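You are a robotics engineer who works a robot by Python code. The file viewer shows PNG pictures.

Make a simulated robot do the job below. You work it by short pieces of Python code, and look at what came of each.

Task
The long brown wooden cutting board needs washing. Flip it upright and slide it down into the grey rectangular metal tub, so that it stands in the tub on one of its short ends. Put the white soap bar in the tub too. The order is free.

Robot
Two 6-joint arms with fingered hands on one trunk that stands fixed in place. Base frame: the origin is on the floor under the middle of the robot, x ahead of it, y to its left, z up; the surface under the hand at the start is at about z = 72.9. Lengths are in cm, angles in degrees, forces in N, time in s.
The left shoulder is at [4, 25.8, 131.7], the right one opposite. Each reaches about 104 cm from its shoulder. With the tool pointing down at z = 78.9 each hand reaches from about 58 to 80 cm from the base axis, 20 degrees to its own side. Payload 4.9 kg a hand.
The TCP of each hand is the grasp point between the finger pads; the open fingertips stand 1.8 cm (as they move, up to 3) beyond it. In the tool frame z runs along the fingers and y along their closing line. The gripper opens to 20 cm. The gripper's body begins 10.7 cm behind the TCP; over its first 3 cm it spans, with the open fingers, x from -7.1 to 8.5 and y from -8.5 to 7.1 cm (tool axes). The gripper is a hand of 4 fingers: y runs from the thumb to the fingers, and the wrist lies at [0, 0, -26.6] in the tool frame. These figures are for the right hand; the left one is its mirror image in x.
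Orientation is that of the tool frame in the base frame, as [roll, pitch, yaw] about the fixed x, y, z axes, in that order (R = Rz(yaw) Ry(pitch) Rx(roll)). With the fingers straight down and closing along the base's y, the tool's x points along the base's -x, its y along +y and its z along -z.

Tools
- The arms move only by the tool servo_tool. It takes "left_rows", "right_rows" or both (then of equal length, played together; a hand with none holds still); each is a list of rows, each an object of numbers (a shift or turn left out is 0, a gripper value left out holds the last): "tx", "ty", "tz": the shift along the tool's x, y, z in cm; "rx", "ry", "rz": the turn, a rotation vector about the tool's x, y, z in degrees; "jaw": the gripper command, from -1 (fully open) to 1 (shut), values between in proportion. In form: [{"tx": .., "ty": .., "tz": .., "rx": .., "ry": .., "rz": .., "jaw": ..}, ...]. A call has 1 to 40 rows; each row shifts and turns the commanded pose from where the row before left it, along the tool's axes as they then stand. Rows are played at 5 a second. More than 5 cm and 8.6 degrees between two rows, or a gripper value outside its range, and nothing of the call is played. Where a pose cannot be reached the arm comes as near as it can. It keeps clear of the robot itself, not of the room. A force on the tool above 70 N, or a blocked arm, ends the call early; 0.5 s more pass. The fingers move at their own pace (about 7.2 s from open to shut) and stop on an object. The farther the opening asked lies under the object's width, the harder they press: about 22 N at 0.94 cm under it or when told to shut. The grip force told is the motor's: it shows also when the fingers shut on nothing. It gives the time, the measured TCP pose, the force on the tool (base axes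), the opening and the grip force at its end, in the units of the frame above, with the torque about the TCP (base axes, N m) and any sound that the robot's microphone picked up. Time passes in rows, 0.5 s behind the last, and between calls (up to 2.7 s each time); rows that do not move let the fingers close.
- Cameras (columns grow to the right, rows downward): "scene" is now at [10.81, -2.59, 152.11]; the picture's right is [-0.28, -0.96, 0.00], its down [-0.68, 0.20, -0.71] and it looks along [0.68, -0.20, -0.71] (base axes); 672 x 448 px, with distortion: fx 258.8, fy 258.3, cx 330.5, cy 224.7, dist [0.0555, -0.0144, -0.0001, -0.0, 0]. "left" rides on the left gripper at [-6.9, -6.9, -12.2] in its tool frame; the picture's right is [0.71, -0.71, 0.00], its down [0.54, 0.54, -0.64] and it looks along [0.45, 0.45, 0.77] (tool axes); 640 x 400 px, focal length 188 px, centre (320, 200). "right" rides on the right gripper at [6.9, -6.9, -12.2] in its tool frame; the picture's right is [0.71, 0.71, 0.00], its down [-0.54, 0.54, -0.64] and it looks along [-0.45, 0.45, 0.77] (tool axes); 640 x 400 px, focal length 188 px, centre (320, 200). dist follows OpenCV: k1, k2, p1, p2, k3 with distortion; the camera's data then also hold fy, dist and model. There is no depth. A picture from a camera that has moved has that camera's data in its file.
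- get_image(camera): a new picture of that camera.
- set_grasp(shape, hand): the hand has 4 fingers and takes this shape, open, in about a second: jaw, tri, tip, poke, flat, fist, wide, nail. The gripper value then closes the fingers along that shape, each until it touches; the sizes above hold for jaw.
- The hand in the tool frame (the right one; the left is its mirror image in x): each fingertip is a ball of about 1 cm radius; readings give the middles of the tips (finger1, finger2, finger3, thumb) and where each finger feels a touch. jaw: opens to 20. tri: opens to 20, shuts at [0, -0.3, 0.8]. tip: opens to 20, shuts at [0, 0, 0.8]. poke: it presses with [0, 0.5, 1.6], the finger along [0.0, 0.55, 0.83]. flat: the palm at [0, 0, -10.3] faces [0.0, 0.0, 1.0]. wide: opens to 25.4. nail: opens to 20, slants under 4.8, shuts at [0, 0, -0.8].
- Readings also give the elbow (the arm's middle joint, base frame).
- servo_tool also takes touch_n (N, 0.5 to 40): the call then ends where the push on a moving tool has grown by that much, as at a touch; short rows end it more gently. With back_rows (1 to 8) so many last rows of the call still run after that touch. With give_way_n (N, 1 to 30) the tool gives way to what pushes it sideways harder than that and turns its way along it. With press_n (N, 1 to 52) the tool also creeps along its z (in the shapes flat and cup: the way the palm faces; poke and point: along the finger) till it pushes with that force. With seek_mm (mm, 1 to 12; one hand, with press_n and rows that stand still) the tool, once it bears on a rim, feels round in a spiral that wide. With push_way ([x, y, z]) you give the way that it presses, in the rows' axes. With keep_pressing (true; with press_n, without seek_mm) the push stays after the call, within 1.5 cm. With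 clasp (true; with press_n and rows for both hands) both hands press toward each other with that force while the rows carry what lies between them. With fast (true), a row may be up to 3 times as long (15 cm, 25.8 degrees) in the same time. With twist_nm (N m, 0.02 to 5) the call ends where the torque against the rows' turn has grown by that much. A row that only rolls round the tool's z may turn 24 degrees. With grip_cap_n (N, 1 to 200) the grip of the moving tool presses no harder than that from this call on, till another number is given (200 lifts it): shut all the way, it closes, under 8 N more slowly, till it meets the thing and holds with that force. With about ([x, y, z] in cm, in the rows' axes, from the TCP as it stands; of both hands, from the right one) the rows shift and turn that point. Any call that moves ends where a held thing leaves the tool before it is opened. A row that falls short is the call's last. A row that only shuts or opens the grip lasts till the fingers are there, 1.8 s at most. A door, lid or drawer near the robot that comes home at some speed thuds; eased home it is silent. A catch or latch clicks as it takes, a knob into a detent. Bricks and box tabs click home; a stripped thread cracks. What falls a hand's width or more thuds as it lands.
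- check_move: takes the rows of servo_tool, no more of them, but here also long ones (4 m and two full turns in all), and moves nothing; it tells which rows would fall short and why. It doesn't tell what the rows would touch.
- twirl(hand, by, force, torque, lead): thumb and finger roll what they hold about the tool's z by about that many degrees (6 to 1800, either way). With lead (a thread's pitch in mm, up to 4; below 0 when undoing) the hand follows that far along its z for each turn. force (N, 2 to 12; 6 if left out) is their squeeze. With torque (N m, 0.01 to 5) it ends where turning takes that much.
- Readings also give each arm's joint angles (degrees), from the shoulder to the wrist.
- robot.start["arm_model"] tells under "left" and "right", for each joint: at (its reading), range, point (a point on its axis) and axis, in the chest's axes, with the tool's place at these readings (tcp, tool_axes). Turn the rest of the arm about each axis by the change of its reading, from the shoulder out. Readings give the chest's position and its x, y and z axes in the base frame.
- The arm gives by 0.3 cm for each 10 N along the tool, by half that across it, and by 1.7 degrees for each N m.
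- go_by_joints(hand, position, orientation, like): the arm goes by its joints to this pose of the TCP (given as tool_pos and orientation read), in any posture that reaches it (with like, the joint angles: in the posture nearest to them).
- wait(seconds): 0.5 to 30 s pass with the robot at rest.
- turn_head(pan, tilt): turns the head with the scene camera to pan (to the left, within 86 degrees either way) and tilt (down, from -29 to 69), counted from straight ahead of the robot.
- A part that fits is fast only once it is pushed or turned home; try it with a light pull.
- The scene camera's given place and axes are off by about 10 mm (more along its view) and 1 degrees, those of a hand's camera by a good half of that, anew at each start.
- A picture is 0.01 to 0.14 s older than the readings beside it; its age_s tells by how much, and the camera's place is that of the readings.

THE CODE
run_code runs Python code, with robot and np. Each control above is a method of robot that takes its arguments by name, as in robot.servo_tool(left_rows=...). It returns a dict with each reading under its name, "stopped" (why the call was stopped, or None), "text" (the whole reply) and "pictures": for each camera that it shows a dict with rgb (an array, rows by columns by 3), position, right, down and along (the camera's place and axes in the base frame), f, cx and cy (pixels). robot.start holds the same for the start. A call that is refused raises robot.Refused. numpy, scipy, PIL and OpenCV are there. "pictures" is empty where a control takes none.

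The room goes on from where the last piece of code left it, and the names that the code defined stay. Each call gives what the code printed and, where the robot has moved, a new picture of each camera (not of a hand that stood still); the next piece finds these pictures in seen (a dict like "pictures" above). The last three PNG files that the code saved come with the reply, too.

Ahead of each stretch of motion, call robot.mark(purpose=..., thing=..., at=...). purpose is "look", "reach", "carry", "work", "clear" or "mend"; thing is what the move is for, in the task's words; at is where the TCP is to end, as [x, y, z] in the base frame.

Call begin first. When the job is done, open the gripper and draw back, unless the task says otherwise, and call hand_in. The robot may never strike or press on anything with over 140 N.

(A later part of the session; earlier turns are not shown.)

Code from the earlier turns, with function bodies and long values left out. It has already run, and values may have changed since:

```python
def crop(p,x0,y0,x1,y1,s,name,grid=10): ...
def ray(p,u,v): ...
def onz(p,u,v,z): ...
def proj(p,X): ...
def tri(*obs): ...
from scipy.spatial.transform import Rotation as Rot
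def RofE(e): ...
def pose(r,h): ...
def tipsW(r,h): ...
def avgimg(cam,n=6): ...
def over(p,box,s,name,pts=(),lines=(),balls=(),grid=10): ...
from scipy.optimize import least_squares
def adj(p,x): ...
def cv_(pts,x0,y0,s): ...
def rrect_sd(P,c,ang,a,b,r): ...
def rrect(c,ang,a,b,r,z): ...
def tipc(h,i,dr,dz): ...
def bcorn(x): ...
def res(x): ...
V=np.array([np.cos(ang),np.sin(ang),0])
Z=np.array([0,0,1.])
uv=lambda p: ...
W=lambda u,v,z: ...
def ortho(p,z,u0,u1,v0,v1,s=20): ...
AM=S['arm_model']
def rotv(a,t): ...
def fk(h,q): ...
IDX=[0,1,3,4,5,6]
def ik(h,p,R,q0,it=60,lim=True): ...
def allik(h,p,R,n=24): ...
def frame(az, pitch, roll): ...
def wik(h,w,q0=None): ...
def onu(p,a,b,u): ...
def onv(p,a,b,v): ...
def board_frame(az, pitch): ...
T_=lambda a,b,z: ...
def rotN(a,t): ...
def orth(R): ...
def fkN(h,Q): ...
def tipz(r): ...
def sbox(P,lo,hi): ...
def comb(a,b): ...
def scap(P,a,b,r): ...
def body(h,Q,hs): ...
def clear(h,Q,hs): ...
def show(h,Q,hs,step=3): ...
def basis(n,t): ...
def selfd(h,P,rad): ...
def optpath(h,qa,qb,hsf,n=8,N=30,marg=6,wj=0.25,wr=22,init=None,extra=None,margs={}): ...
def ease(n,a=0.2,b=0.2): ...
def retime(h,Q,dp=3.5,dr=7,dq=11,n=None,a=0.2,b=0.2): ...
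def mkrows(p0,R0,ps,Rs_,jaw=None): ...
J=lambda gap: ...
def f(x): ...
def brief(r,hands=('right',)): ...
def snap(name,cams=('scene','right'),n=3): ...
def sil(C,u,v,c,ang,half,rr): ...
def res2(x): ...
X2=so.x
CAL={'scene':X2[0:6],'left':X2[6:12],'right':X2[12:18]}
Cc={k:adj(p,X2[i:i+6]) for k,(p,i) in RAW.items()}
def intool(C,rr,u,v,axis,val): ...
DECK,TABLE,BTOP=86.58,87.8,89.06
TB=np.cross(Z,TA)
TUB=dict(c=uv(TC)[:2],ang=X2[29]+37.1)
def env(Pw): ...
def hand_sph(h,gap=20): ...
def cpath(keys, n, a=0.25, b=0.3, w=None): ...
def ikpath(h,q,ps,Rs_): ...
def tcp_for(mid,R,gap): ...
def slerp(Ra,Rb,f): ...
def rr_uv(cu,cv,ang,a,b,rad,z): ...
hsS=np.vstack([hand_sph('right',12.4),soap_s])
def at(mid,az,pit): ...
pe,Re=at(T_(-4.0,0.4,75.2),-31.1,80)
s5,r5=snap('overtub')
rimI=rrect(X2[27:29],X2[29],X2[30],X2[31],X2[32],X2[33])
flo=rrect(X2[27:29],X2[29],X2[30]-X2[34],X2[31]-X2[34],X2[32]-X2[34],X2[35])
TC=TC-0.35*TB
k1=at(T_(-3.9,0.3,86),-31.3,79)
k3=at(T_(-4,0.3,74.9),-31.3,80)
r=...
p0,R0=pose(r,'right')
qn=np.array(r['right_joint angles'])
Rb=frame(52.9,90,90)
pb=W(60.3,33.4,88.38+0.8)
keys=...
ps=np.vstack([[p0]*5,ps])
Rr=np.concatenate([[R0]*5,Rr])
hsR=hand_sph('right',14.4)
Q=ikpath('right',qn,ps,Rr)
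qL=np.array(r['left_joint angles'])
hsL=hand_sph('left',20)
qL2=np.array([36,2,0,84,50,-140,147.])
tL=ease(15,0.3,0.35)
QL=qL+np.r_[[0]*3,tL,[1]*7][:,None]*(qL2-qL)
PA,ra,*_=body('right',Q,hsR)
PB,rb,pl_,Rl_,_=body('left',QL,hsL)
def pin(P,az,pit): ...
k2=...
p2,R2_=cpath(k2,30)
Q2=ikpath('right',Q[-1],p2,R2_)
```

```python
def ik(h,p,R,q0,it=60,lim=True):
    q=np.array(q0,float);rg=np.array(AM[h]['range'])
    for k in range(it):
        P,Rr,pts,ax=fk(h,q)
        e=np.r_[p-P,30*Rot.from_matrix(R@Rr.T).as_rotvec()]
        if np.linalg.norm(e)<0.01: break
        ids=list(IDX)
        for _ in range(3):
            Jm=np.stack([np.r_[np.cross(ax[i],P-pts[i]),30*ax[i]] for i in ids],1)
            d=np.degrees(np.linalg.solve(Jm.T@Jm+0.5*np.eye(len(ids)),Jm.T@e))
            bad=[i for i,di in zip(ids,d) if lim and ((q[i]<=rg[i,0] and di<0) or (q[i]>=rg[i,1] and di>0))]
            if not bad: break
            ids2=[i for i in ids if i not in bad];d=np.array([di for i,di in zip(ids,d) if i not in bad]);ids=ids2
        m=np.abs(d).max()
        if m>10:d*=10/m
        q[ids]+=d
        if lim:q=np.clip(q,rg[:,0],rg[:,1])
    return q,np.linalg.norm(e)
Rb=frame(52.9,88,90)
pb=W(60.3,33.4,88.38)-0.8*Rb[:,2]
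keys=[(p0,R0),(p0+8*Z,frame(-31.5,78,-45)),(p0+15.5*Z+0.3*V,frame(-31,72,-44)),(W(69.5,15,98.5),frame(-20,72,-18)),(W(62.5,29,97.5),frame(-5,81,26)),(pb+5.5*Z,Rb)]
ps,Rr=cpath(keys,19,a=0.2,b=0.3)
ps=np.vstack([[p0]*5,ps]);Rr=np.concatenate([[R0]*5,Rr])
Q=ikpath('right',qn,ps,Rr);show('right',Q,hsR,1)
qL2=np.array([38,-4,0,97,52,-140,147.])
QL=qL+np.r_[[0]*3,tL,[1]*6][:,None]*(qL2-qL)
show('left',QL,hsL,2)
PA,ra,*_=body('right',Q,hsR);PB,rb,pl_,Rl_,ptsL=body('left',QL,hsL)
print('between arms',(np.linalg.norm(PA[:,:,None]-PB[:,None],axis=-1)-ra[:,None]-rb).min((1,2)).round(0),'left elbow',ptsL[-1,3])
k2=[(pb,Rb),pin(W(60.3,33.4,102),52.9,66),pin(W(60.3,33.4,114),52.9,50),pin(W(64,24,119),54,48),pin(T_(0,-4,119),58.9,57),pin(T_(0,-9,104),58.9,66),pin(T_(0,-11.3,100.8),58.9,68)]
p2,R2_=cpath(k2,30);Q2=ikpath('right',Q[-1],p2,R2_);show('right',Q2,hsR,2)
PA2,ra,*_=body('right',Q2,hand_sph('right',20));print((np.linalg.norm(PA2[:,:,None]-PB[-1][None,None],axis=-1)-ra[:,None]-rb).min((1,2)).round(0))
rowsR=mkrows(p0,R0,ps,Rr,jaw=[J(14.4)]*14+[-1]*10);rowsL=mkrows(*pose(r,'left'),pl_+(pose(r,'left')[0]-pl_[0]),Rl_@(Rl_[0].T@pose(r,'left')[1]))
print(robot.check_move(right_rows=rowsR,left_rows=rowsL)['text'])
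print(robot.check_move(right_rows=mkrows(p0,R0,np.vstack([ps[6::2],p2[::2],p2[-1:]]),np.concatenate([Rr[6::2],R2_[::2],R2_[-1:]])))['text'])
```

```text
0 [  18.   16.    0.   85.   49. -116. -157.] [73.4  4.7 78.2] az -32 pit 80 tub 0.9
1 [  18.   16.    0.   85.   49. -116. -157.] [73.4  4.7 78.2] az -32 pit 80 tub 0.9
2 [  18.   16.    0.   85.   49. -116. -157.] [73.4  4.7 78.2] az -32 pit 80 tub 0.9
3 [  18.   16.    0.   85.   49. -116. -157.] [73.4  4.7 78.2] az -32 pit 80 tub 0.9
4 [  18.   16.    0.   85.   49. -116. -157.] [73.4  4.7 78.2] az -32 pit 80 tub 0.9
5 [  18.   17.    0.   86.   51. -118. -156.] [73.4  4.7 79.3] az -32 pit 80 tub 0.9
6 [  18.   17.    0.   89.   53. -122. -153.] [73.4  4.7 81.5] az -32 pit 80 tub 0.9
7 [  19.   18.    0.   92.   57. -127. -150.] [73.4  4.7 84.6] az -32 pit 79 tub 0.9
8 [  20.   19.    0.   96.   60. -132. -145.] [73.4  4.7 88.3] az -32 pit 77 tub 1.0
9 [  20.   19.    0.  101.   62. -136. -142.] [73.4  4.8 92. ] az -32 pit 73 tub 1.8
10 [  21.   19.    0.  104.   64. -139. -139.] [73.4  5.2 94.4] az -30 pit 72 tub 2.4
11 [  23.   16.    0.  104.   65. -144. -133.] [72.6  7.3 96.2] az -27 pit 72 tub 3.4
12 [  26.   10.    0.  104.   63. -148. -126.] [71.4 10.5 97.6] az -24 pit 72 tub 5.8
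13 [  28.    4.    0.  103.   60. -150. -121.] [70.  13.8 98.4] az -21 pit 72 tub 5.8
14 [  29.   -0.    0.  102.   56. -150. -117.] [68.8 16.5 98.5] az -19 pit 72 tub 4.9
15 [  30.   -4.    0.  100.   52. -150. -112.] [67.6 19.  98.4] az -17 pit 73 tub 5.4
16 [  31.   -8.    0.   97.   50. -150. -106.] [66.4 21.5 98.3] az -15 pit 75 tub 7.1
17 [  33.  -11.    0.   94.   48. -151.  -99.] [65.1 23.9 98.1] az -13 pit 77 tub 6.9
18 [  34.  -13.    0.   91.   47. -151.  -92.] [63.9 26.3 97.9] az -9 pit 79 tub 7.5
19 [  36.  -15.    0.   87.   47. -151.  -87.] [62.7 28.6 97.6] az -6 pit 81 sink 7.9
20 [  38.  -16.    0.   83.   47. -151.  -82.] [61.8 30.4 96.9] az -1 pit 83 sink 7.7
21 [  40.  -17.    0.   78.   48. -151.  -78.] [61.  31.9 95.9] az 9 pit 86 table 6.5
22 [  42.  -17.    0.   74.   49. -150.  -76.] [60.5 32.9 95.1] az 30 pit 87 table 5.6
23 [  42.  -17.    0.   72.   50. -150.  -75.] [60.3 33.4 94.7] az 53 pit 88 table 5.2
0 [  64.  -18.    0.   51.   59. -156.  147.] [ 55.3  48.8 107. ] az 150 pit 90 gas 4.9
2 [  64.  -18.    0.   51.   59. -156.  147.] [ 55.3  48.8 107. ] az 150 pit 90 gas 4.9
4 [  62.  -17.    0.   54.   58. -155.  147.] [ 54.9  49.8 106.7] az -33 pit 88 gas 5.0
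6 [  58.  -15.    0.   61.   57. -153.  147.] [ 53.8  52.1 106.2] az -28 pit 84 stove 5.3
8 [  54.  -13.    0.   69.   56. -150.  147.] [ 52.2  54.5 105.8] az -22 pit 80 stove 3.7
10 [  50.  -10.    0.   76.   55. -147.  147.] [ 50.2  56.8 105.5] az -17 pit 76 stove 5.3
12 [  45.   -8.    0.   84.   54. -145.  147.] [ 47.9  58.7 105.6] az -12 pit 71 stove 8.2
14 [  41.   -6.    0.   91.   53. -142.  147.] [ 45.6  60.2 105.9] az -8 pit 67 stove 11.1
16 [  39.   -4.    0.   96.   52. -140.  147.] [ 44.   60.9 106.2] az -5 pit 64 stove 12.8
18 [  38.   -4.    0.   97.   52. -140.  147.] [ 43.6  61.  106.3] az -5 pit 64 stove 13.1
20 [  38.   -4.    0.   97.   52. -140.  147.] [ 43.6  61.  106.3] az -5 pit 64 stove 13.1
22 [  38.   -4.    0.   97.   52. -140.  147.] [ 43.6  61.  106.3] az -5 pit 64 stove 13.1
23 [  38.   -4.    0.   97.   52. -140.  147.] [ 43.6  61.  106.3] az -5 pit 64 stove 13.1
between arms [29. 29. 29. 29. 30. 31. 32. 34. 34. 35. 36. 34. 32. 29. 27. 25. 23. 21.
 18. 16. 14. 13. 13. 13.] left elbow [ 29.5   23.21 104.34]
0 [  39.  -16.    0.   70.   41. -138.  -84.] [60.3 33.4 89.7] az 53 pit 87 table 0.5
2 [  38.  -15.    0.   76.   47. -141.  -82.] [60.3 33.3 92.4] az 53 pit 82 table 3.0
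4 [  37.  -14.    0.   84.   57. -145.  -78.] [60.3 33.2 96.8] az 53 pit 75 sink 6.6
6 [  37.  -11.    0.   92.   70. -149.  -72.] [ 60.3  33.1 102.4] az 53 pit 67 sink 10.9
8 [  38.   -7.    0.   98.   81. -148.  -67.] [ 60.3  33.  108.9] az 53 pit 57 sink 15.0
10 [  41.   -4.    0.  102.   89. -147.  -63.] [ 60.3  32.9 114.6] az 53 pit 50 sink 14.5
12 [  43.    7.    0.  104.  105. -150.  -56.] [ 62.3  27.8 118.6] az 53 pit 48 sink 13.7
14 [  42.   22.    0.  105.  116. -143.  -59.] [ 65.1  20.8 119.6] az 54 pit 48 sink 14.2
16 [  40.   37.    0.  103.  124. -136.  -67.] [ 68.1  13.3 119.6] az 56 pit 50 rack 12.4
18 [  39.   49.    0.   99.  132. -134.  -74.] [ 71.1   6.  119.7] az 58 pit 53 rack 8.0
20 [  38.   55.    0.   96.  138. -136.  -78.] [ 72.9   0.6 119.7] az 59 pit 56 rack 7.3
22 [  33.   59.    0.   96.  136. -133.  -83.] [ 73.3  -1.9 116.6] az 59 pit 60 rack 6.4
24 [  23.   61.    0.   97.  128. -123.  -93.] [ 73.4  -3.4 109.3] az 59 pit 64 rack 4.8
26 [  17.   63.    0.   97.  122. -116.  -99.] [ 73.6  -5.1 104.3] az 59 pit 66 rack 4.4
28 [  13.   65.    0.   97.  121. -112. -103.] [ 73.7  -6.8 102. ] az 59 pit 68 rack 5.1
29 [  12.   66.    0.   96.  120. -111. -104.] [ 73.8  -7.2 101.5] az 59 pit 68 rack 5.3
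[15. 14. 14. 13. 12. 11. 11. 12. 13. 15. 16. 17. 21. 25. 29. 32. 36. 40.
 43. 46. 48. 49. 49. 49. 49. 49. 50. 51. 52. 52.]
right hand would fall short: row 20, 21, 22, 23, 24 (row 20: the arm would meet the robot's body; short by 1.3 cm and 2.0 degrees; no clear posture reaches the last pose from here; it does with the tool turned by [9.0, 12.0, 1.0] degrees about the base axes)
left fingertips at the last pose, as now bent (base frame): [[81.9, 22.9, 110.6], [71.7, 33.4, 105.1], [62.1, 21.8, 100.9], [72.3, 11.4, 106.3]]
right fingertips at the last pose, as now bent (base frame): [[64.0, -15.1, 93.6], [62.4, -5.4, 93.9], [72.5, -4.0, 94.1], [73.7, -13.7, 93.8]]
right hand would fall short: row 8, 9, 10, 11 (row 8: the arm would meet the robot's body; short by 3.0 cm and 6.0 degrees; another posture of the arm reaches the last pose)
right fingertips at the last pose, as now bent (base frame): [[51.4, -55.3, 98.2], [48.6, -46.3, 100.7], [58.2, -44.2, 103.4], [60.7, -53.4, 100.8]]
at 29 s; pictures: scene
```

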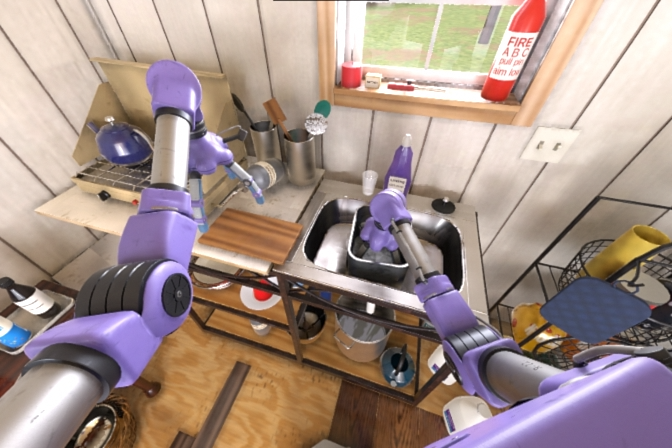

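```python
PIN=W(60.3,33.4,88.38)
pb,Rb=pin(PIN,52.9,70)
ppb=pb+5.5*Z-1.5*V
keys=[(p0,R0),(p0+8*Z,frame(-31.5,78,-45)),(p0+15.5*Z+0.3*V,frame(-31,72,-44)),(W(69.5,15,98.5),frame(-8,72,-8)),(W(63,27.5,97.8),frame(30,71,58)),(ppb,Rb)]
ps,Rr=cpath(keys,19,a=0.2,b=0.3)
ps=np.vstack([[p0]*5,ps]);Rr=np.concatenate([[R0]*5,Rr])
Q=ikpath('right',qn,ps,Rr);show('right',Q[8:],hsR,2)
qL2=np.array([34,-2,0,103,52,-145,147.])
QL=qL+np.r_[[0]*3,tL,[1]*6][:,None]*(qL2-qL)
show('left',QL,hsL,3)
PA,ra,*_=body('right',Q,hsR);PB,rb,pl_,Rl_,ptsL=body('left',QL,hsL)
print('between arms',(np.linalg.norm(PA[:,:,None]-PB[:,None],axis=-1)-ra[:,None]-rb).min((1,2)).round(0),'left elbow',ptsL[-1,3])
k2=[(pb,Rb),pin(W(60.3,33.4,102),52.9,60),pin(W(60.3,33.4,114),52.9,50),pin(W(64,24,119),54,48),pin(T_(0,-4,119),58.9,57),pin(T_(0,-9,104),58.9,66),pin(T_(0,-11.3,100.8),58.9,68)]
p2,R2_=cpath(k2,30);Q2=ikpath('right',Q[-1],p2,R2_);show('right',Q2[:12],hsR,2)
rowsR=mkrows(p0,R0,ps,Rr,jaw=[J(14.4)]*14+[-1]*10);rowsL=mkrows(*pose(r,'left'),pl_+(pose(r,'left')[0]-pl_[0]),Rl_@(Rl_[0].T@pose(r,'left')[1]))
print(clear('right',Q[14:],hand_sph('right',20)))
print(robot.check_move(right_rows=rowsR,left_rows=rowsL)['text'])
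print(robot.check_move(right_rows=mkrows(p0,R0,np.vstack([ps[7::2],[pb],p2[::2],p2[-1:]]),np.concatenate([Rr[7::2],[Rb],R2_[::2],R2_[-1:]])))['text'])
```

```text
0 [  20.   19.    0.   96.   60. -132. -145.] [73.4  4.7 88.3] az -32 pit 77 tub 1.0
2 [  21.   19.    0.  104.   64. -139. -139.] [73.4  5.2 94.4] az -30 pit 72 tub 2.4
4 [  25.   12.    0.  104.   66. -147. -127.] [71.4 10.6 97.6] az -17 pit 72 tub 6.0
6 [  28.    3.    0.  103.   63. -149. -117.] [68.8 16.5 98.5] az -4 pit 72 tub 4.8
8 [  30.   -2.    0.  100.   60. -147. -106.] [66.5 21.2 98.4] az 9 pit 73 tub 6.2
10 [  30.   -7.    0.   97.   58. -144.  -96.] [64.1 25.7 98. ] az 24 pit 72 tub 6.3
12 [  31.  -10.    0.   94.   57. -141.  -89.] [61.9 29.2 97. ] az 38 pit 71 sink 7.7
14 [  31.  -10.    0.   90.   58. -138.  -84.] [60.6 31.2 95. ] az 50 pit 70 sink 5.3
15 [  31.  -10.    0.   90.   58. -138.  -84.] [60.3 31.6 94.6] az 53 pit 70 sink 4.6
0 [  64.  -18.    0.   51.   59. -156.  147.] [ 55.3  48.8 107. ] az 150 pit 90 gas 4.9
3 [  63.  -18.    0.   52.   58. -156.  147.] [ 55.1  49.2 106.9] az -26 pit 89 gas 4.9
6 [  58.  -15.    0.   62.   57. -154.  147.] [ 53.1  52.8 105.9] az -18 pit 85 stove 4.9
9 [  50.  -11.    0.   75.   56. -151.  147.] [ 49.3  57.  105. ] az -9 pit 78 stove 6.0
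12 [  42.   -7.    0.   89.   54. -148.  147.] [ 44.6  60.2 104.8] az 0 pit 72 stove 9.7
15 [  36.   -3.    0.  100.   52. -146.  147.] [ 40.1  62.  105.3] az 6 pit 66 stove 13.2
18 [  34.   -2.    0.  103.   52. -145.  147.] [ 38.8  62.3 105.5] az 8 pit 64 stove 14.2
21 [  34.   -2.    0.  103.   52. -145.  147.] [ 38.8  62.3 105.5] az 8 pit 64 stove 14.2
23 [  34.   -2.    0.  103.   52. -145.  147.] [ 38.8  62.3 105.5] az 8 pit 64 stove 14.2
between arms [29. 29. 29. 29. 30. 31. 33. 35. 36. 37. 37. 36. 34. 32. 31. 29. 27. 25.
 23. 22. 20. 19. 19. 19.] left elbow [ 27.57  24.51 102.57]
0 [  29.  -11.    0.   85.   50. -125.  -93.] [60.3 33.1 89.8] az 53 pit 70 table 0.8
2 [  30.  -11.    0.   88.   54. -129.  -89.] [60.3 33.1 92.8] az 53 pit 67 sink 2.0
4 [  32.  -10.    0.   92.   62. -135.  -83.] [60.3 33.  97.8] az 53 pit 64 sink 6.0
6 [  34.   -8.    0.   97.   73. -141.  -75.] [ 60.3  33.  104. ] az 53 pit 59 sink 11.5
8 [  38.   -5.    0.  101.   84. -145.  -67.] [ 60.3  32.9 111. ] az 53 pit 53 sink 14.4
10 [  42.   -2.    0.  102.   92. -148.  -61.] [ 60.6  32.2 116. ] az 53 pit 49 sink 14.4
11 [  43.    4.    0.  104.  101. -150.  -57.] [ 61.7  29.4 117.9] az 53 pit 49 sink 13.8
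{'sink': 5.1, 'table': 5.7, 'tub': 3.9}
every row is in reach
left fingertips at the last pose, as now bent (base frame): [[78.8, 26.6, 109.7], [68.5, 37.4, 105.5], [59.0, 26.2, 100.2], [69.4, 15.4, 104.4]]
right fingertips at the last pose, as now bent (base frame): [[63.4, -15.9, 91.5], [61.5, -6.6, 93.8], [71.4, -5.5, 96.3], [72.8, -14.9, 93.9]]
every row is in reach
right fingertips at the last pose, as now bent (base frame): [[51.4, -55.3, 98.2], [48.6, -46.3, 100.7], [58.2, -44.2, 103.4], [60.7, -53.4, 100.8]]
at 29 s; pictures: scene
```

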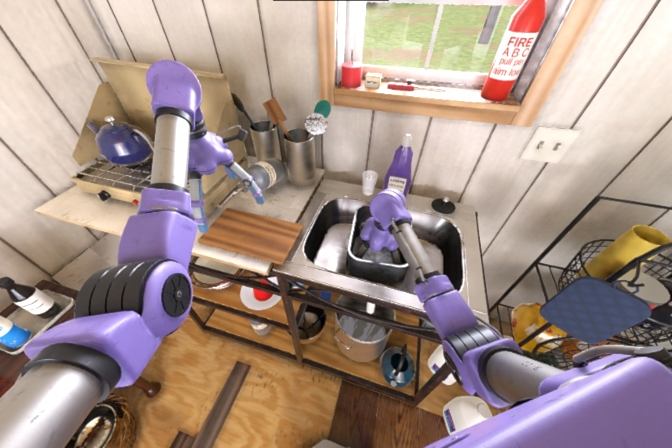

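```python
robot.mark(purpose='clear',thing='white soap bar',at=[float(x) for x in p0])
r=robot.servo_tool(right_rows=[{'jaw':J(14.4)}]);brief(r)
if r['stopped'] is None and r['right_finger_gap']>14:
    robot.mark(purpose='reach',thing='long brown wooden cutting board',at=[float(x) for x in pb])
    QL=qL+np.r_[tL,[1]*4][:,None]*(qL2-qL)
    pl_,Rl_,_=fkN('left',np.vstack([qL,QL]));pl0,Rl0=pose(r,'left')
    rowsL=mkrows(pl0,Rl0,(pl_+pl0-pl_[0])[1:],(Rl_@(Rl_[0].T@Rl0))[1:])
    rowsR=mkrows(*pose(r,'right'),ps[5:],Rr[5:],jaw=[J(14.4)]*7+[-1]*12)
    r=robot.servo_tool(right_rows=rowsR,left_rows=rowsL);brief(r,('right','left'))
    if r['stopped'] is None:
        r=robot.set_grasp(shape='tip',hand='right');brief(r)
print(uv(tipsW(r,'right')))
s6,r6=snap('preboard')
Bc=bcorn(X2[21:27]);bl=[Bc[k] for k in ('nl','fl','fr','nr','nl')];bl0=[b-1.25*Z for b in bl]
over(r6,(100,20,540,360),3,'a.png',lines=[bl,bl0[2:4],[W(48.4,34.8,TABLE),W(100,35.1,TABLE)]],balls=[(t,1) for t in tipsW(r,'right')])
over(s6,(180,140,440,310),5,'b.png',lines=[bl],balls=[(t,1) for t in tipsW(r,'right')])
```

```text
t 30.5 stopped None
right uvz [73.34  4.79 78.28] az -31.9 pit 80.0
   right_tool_pos: [61.38, -40.42, 78.28]
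   right_orientation: [-173.0, -7.1, -76.7]
   right_wrist_force: [0.5, -0.8, 2.7]
   right_mean force: [1.02, -0.72, 2.88]
   right_torque: [-0.01, 0.07, -0.01]
   right_finger_gap: 14.06
   right_grasp_force: 0.1
   right_shape: tri
   right_fingertips: [[8.11, -0.02, 0.8], [-0.55, 7.91, 0.79], [-7.9, 0.66, 0.75], [0.03, -8.12, 0.81]]
   right_touch: [-, [-1.07, 7.41, 0.76], [-7.43, 0.97, 0.8], -]
   right_joint angles: [17.7, 16.1, 0.0, 85.1, 49.3, -115.9, -157.3]
   right_elbow: [18.03, -36.12, 98.54]
   right joints allow a turn about the tool's z of: [330.0, -10.0]
t 34.7 stopped None
right uvz [60.18 31.63 94.43] az 52.3 pit 70.1
left uvz [ 38.84  62.41 105.79] az 8.2 pit 64.2
   left_tool_pos: [68.63, 26.35, 105.79]
   left_orientation: [176.9, 25.6, -178.9]
   left_wrist_force: [-0.2, 0.9, 0.6]
   left_torque: [0.01, 0.0, -0.01]
   left_finger_gap: 19.99
   left_grasp_force: 0.1
   left_shape: jaw
   left_fingertips: [[-11.01, 0.05, 0.86], [0.02, 11.03, 0.82], [10.99, 0.0, 0.79], [0.03, -11.03, 0.74]]
   left_joint angles: [34.3, -2.1, 0.0, 102.8, 52.0, -145.3, 147.1]
   left_elbow: [27.54, 24.63, 102.72]
   right_tool_pos: [67.08, -11.07, 94.43]
   right_orientation: [-179.8, 19.9, -127.1]
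   right_wrist_force: [0.8, -0.4, 0.4]
   right_torque: [-0.01, -0.04, 0.01]
   right_finger_gap: 19.99
   right_grasp_force: 0.2
   right_shape: tri
   right_fingertips: [[11.0, -0.04, 0.9], [0.0, 11.03, 0.76], [-11.02, 0.04, 1.0], [-0.01, -11.05, 0.82]]
   right_joint angles: [31.1, -10.6, 0.0, 89.5, 58.0, -137.3, -83.9]
   right_elbow: [25.82, -19.14, 101.72]
   left joints allow a turn about the tool's z of: [320.0, -20.0]
   right joints allow a turn about the tool's z of: [250.0, -80.0]
   heard: thud
t 35.6 stopped None
right uvz [60.18 31.61 94.43] az 52.3 pit 70.1
   right_tool_pos: [67.07, -11.09, 94.43]
   right_orientation: [-179.8, 19.9, -127.1]
   right_wrist_force: [-0.4, 0.1, -0.7]
   right_torque: [-0.02, 0.01, -0.02]
   right_finger_gap: 19.97
   right_grasp_force: 0.1
   right_shape: tip
   right_fingertips: [[14.31, -0.03, -1.17], [0.0, 11.03, 0.76], [-14.45, -0.02, -1.13], [-0.01, -11.05, 0.82]]
   right_joint angles: [31.1, -10.6, 0.0, 89.5, 58.0, -137.3, -84.0]
   right_elbow: [25.66, -19.18, 101.94]
[[ 60.21  17.76  90.66]
 [ 49.16  31.88  93.68]
 [ 60.2   44.81 100.41]
 [ 71.24  31.89  93.7 ]]
at 36 s; pictures: scene, right, left, a.png, b.png
```

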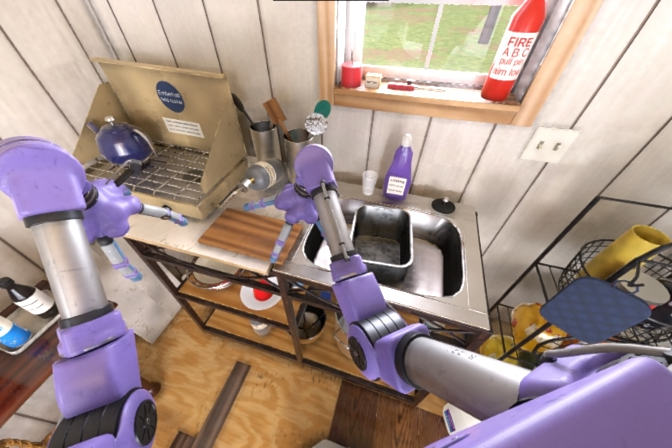

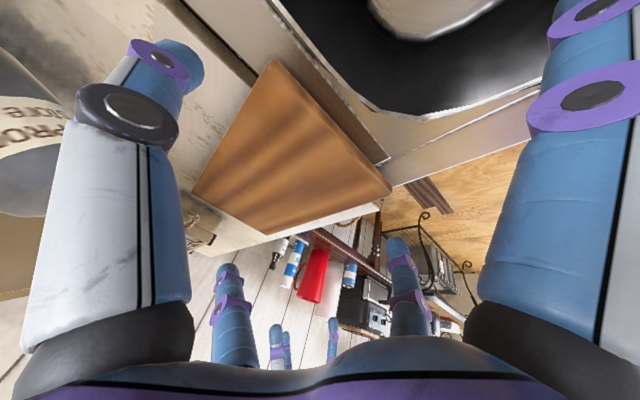

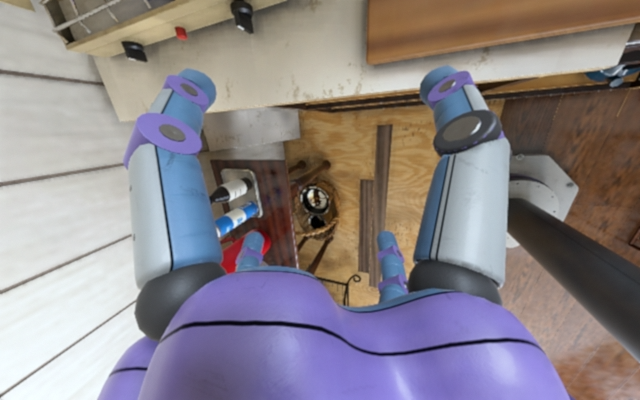

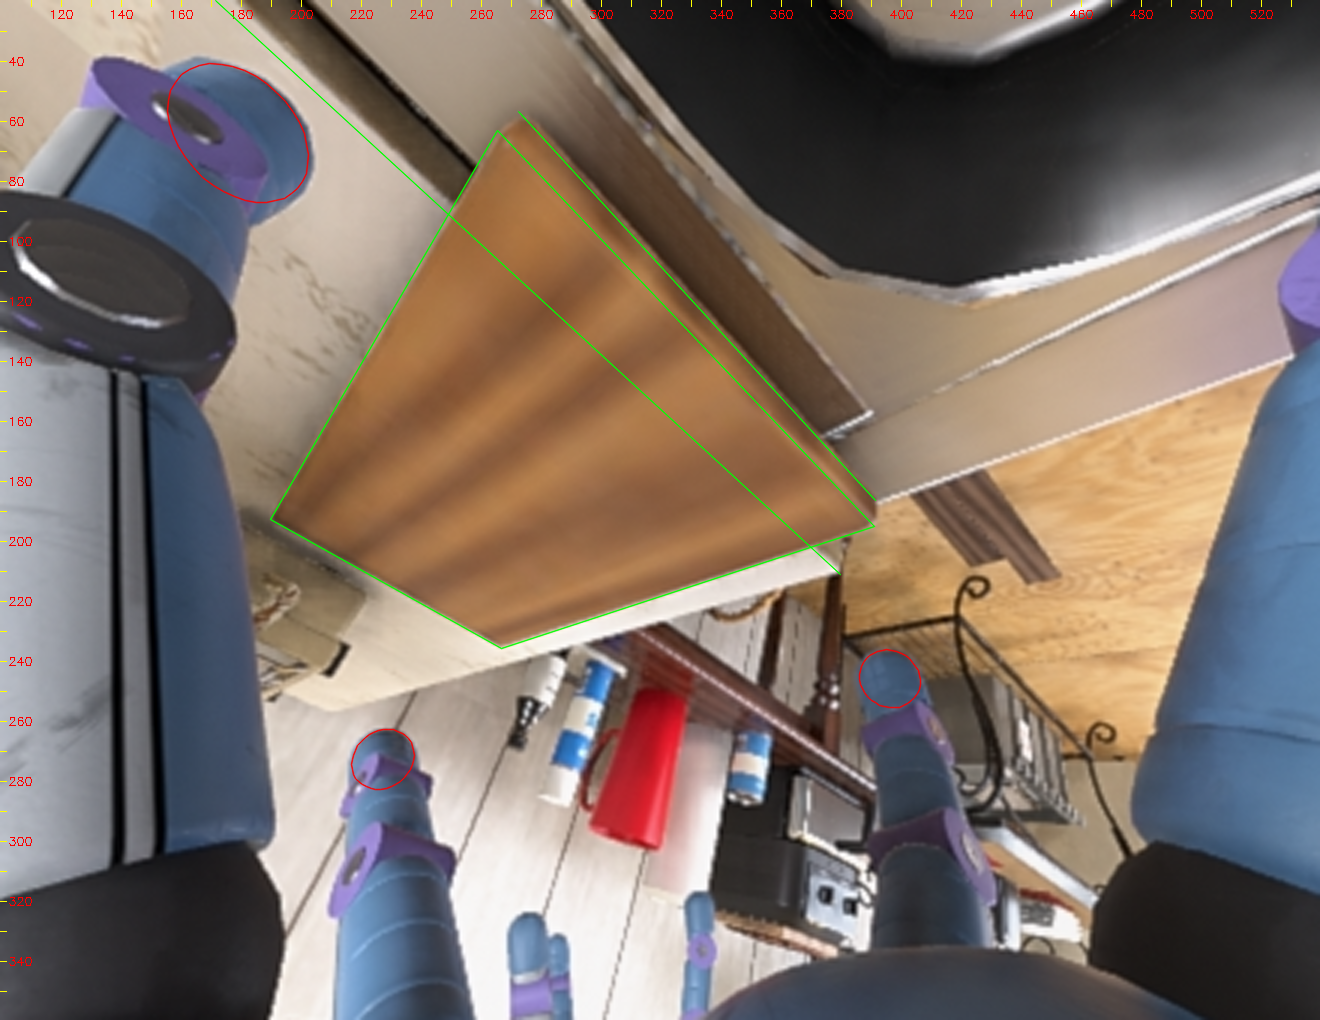

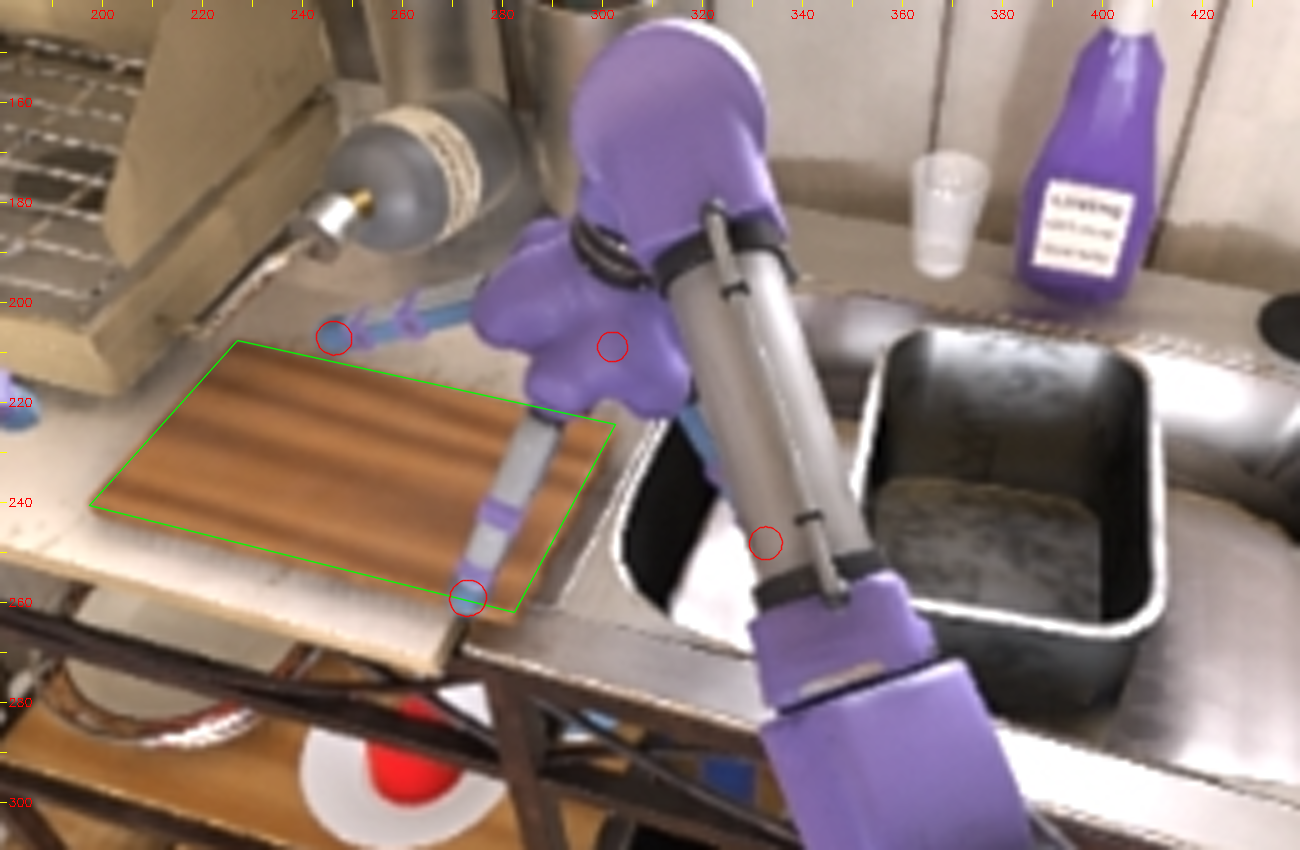

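```python
l6=adj(avgimg('left',4),CAL['left'])
s6=adj(avgimg('scene',8),CAL['scene']);r6=adj(avgimg('right',6),CAL['right'])
crop(s6,290,185,480,320,7,'a.png')
crop(r6,260,0,640,160,3.5,'b.png')
crop(l6,340,0,640,130,4.5,'c.png')
```

```text
at 36 s; pictures: a.png, b.png, c.png
```

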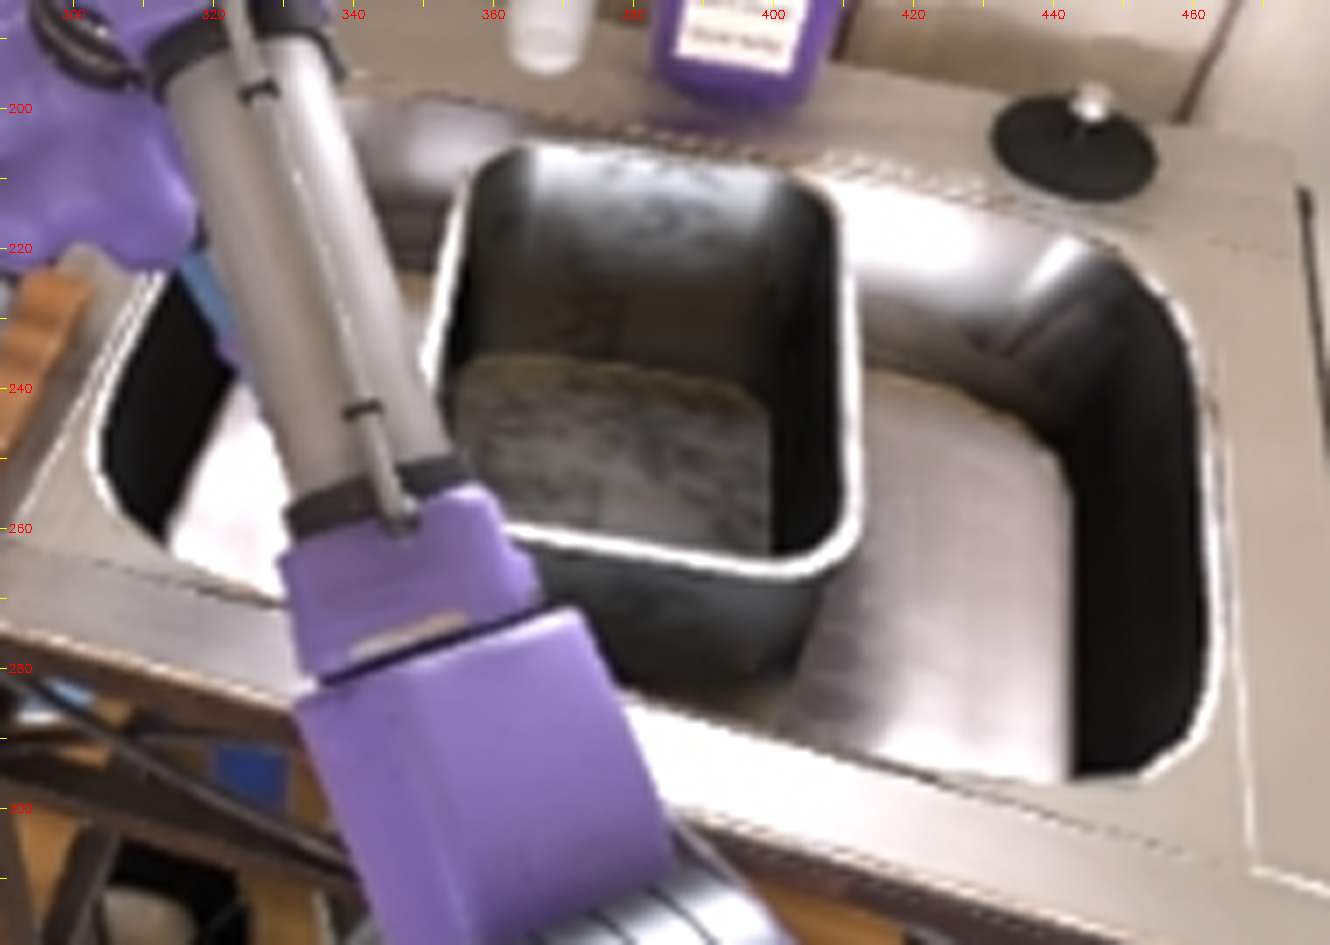

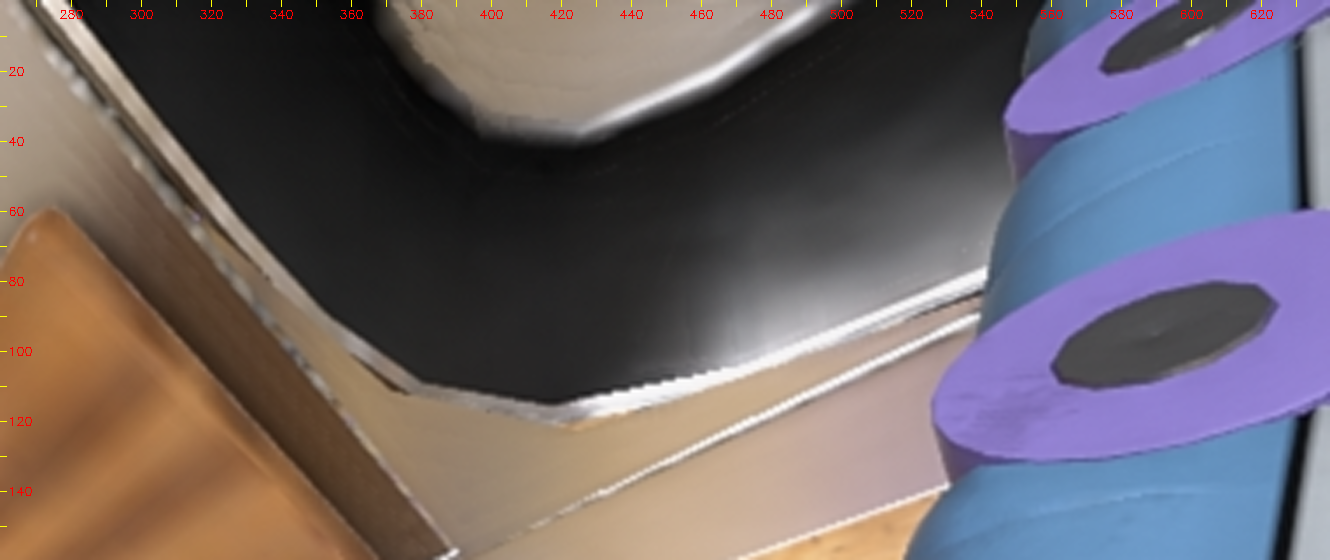

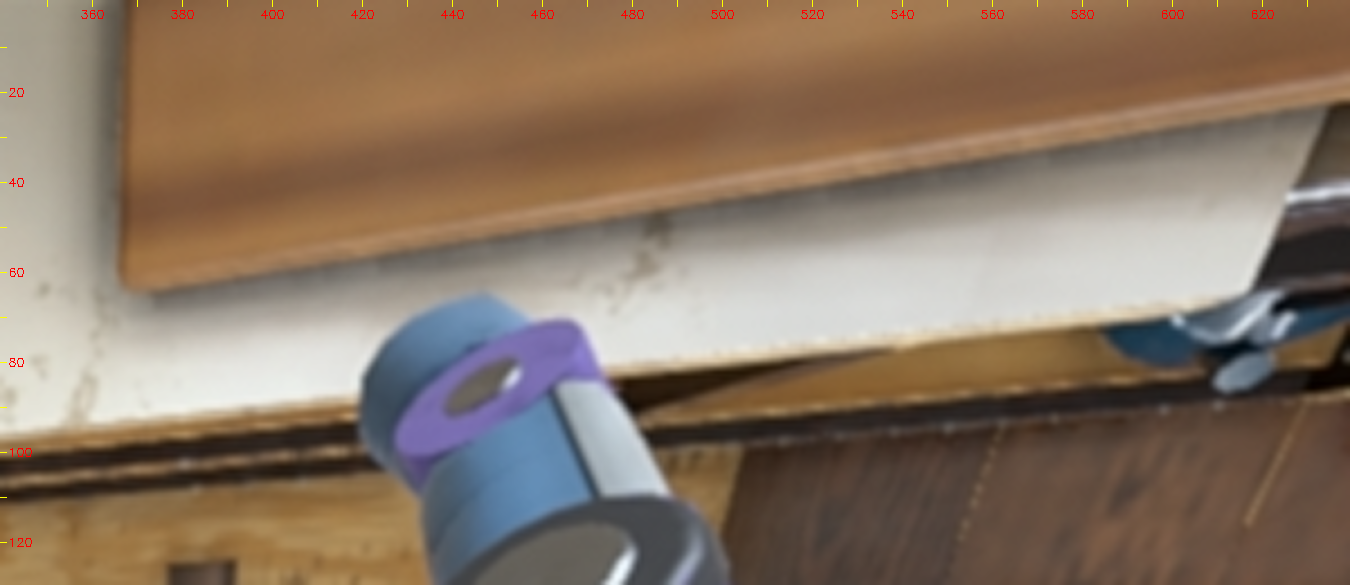

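```python
robot.mark(purpose='look',thing='white soap bar',at=[float(x) for x in pose(r,'right')[0]])
r=robot.turn_head(pan=22,tilt=50)
s7=adj(avgimg('scene',8),CAL['scene'])
q=proj(s7,W(68,18,74))[0];print(q)
x0,y0=int(q[0]-70),int(q[1]-70)
flo=rrect(TC[:2],X2[29],X2[30]-X2[34],X2[31]-X2[34],X2[32]-X2[34],74)
rimI=rrect(TC[:2],X2[29],X2[30],X2[31],X2[32],X2[33])
over(s7,(x0,y0,min(672,x0+170),min(448,y0+140)),7,'a.png',lines=[flo],pts=[W(u,v,73.5) for u in (60,65,70,75,80) for v in (15,20,25)])
crop(s7,x0,y0,min(672,x0+170),min(448,y0+140),7,'b.png')
```

```text
[478.41 284.97]
at 37 s; pictures: scene, a.png, b.png
```

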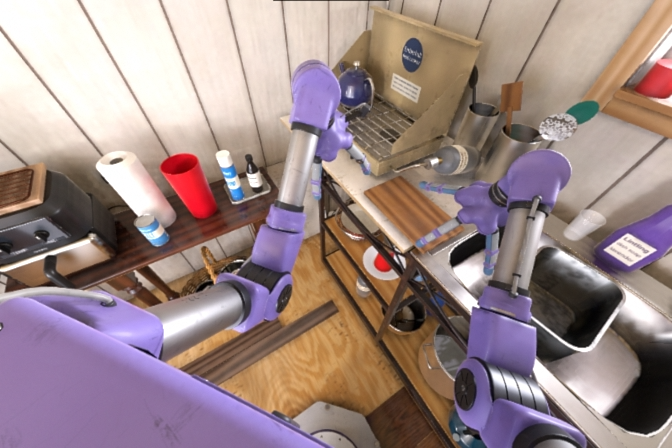

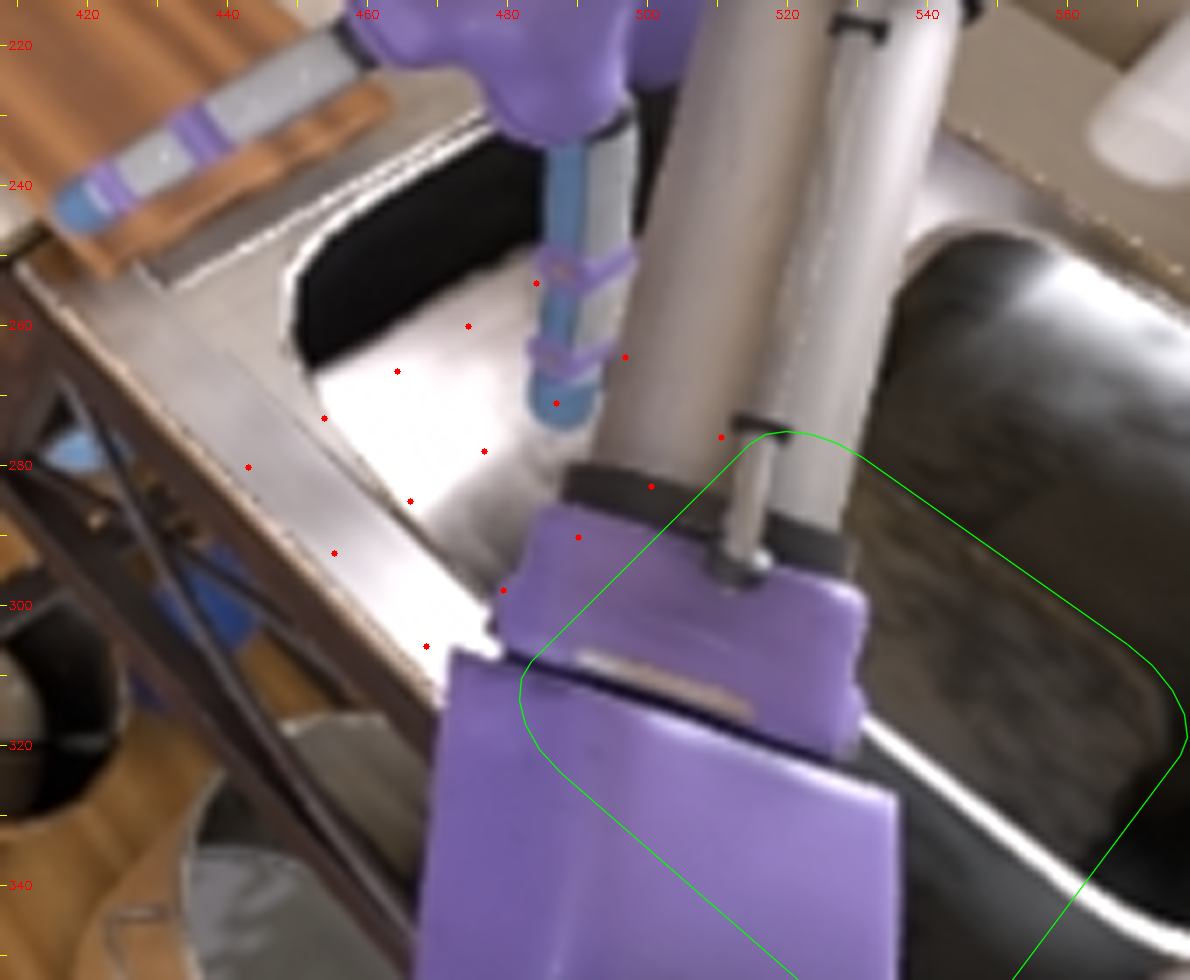

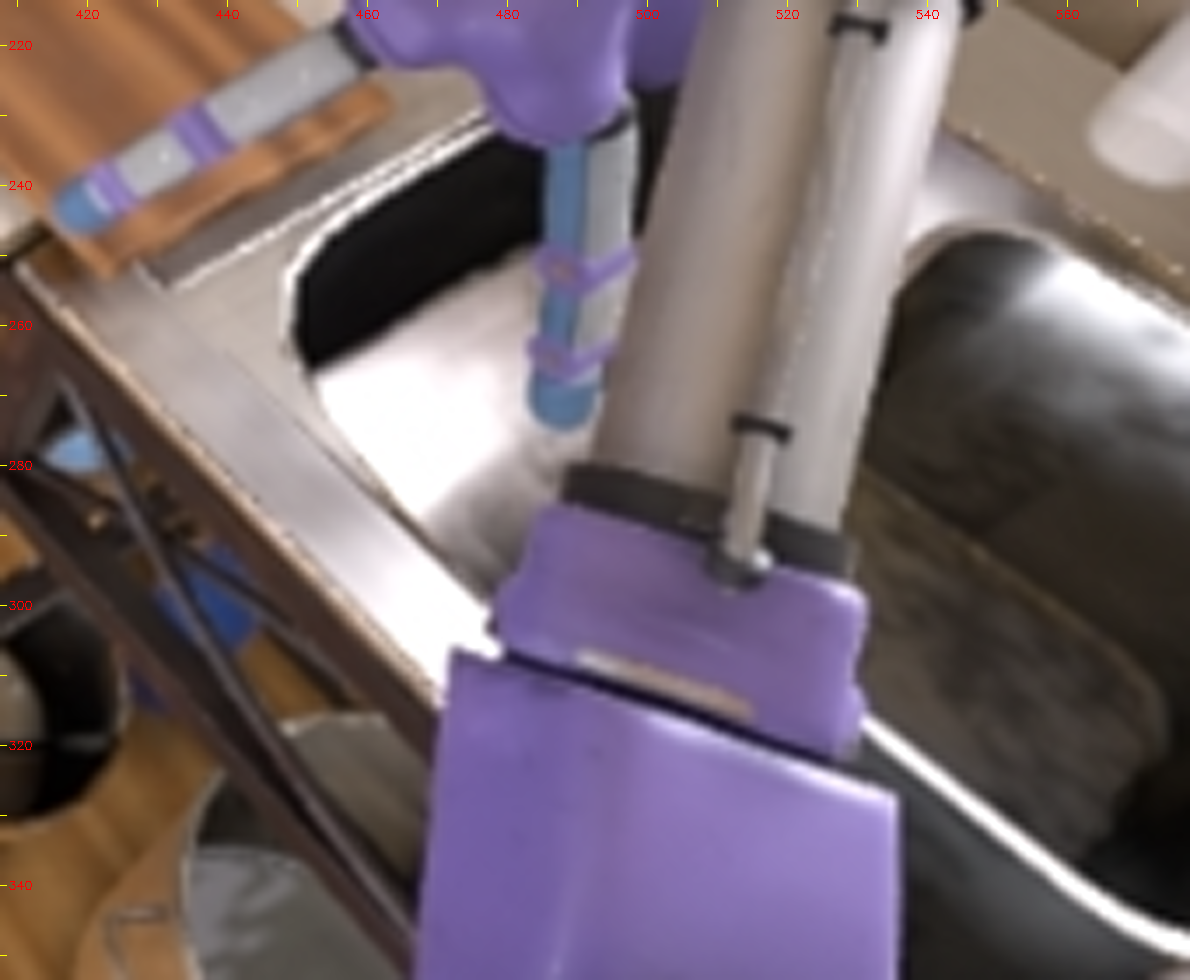

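```python
r=robot.turn_head(pan=-18,tilt=42)
for z in (TABLE-0.2,TABLE,TABLE+0.2): print('table edge',z,[uv(onz(r6,a,b,z)) for a,b in [(250,87.5),(190,30),(379,208.5)]],uv(onz(l6,617.5,63,z)),uv(onz(l6,634,23,z)))
print('table corner',[uv(tri((r6,379,208.5),(l6,617.5,63),(Cc['l'],412.5,113.5))[0])],tri((r6,379,208.5),(l6,617.5,63),(Cc['l'],412.5,113.5))[1])
print('seam',uv(tri((r6,390,156.5),(Cc['l'],435,52),(Cc['s'],302.5,259))[0]))
sils={'r6':(r6,[(261,70),(235,115),(200,175),(225,213),(255,229.5),(290,228),(340,211),(380,198),(285,71),(320,110),(350,143.5),(380,177)]),
'l6':(l6,[(367.3,5),(366.3,50),(400,60.3),(480,47.3),(560,34.5),(630,23.3)]),
'l':(Cc['l'],[(221,109),(260,153),(221,68),(291,0),(426,0),(435,62),(417,89),(330,139.7)]),
'r1':(Cc['r1'],[(480,183),(460,163.5),(477,214.5),(422,190),(416,154)])}
def fb(x):
    return np.r_[[sil(C,u,v,np.array([x[0],x[1],x[2]]),x[3],x[4:7],x[7])/(0.1 if k in('r6',) else 0.18) for k,(C,L) in sils.items() for u,v in L],(x[7]-0.3)/0.1,(x[2]-x[6]-TABLE)/0.15]
s=least_squares(fb,[60.3,45.7,88.43,0,8.3,14.7,0.63,0.3]);print(s.x,s.fun.round(1));print(np.sqrt(np.diag(np.linalg.inv(s.jac.T@s.jac))))
crop(r6,230,40,410,225,6,'a.png')
over(s6,(330,190,430,290),8,'b.png',lines=[rimI,flo])
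```

```text
table edge 87.6 [array([68.85, 34.73, 87.6 ]), array([74.07, 34.64, 87.6 ]), array([48.65, 34.74, 87.6 ])] [48.5  34.62 87.6 ] [51.83 34.7  87.6 ]
table edge 87.8 [array([68.82, 34.57, 87.8 ]), array([73.97, 34.48, 87.8 ]), array([48.88, 34.58, 87.8 ])] [48.47 34.75 87.8 ] [51.79 34.83 87.8 ]
table edge 88.0 [array([68.79, 34.4 , 88.  ]), array([73.87, 34.32, 88.  ]), array([49.11, 34.42, 88.  ])] [48.45 34.88 88.  ] [51.75 34.97 88.  ]
table corner [array([48.47, 34.79, 87.64])] [0.15, 0.12, 0.15]
seam [54.65 29.72 86.38]
[60.56 45.94 88.62  0.49  7.91 14.28  2.3   0.66] [ 1.3 -0.9 -0.7  3.4  6.8 -5.9 -5.9  0.9  0.9  0.  -1.  -1.1  1.6  1.9
  2.6  3.1  3.6  4.  -2.9 -2.8  0.   0.7  1.2  0.3  0.8  0.4  3.5  5.1
 -0.  -1.7  0.5  3.6 -9.9]
[0.04 0.06 0.06 0.28 0.04 0.06 0.05 0.09]
at 39 s; pictures: scene, a.png, b.png
```

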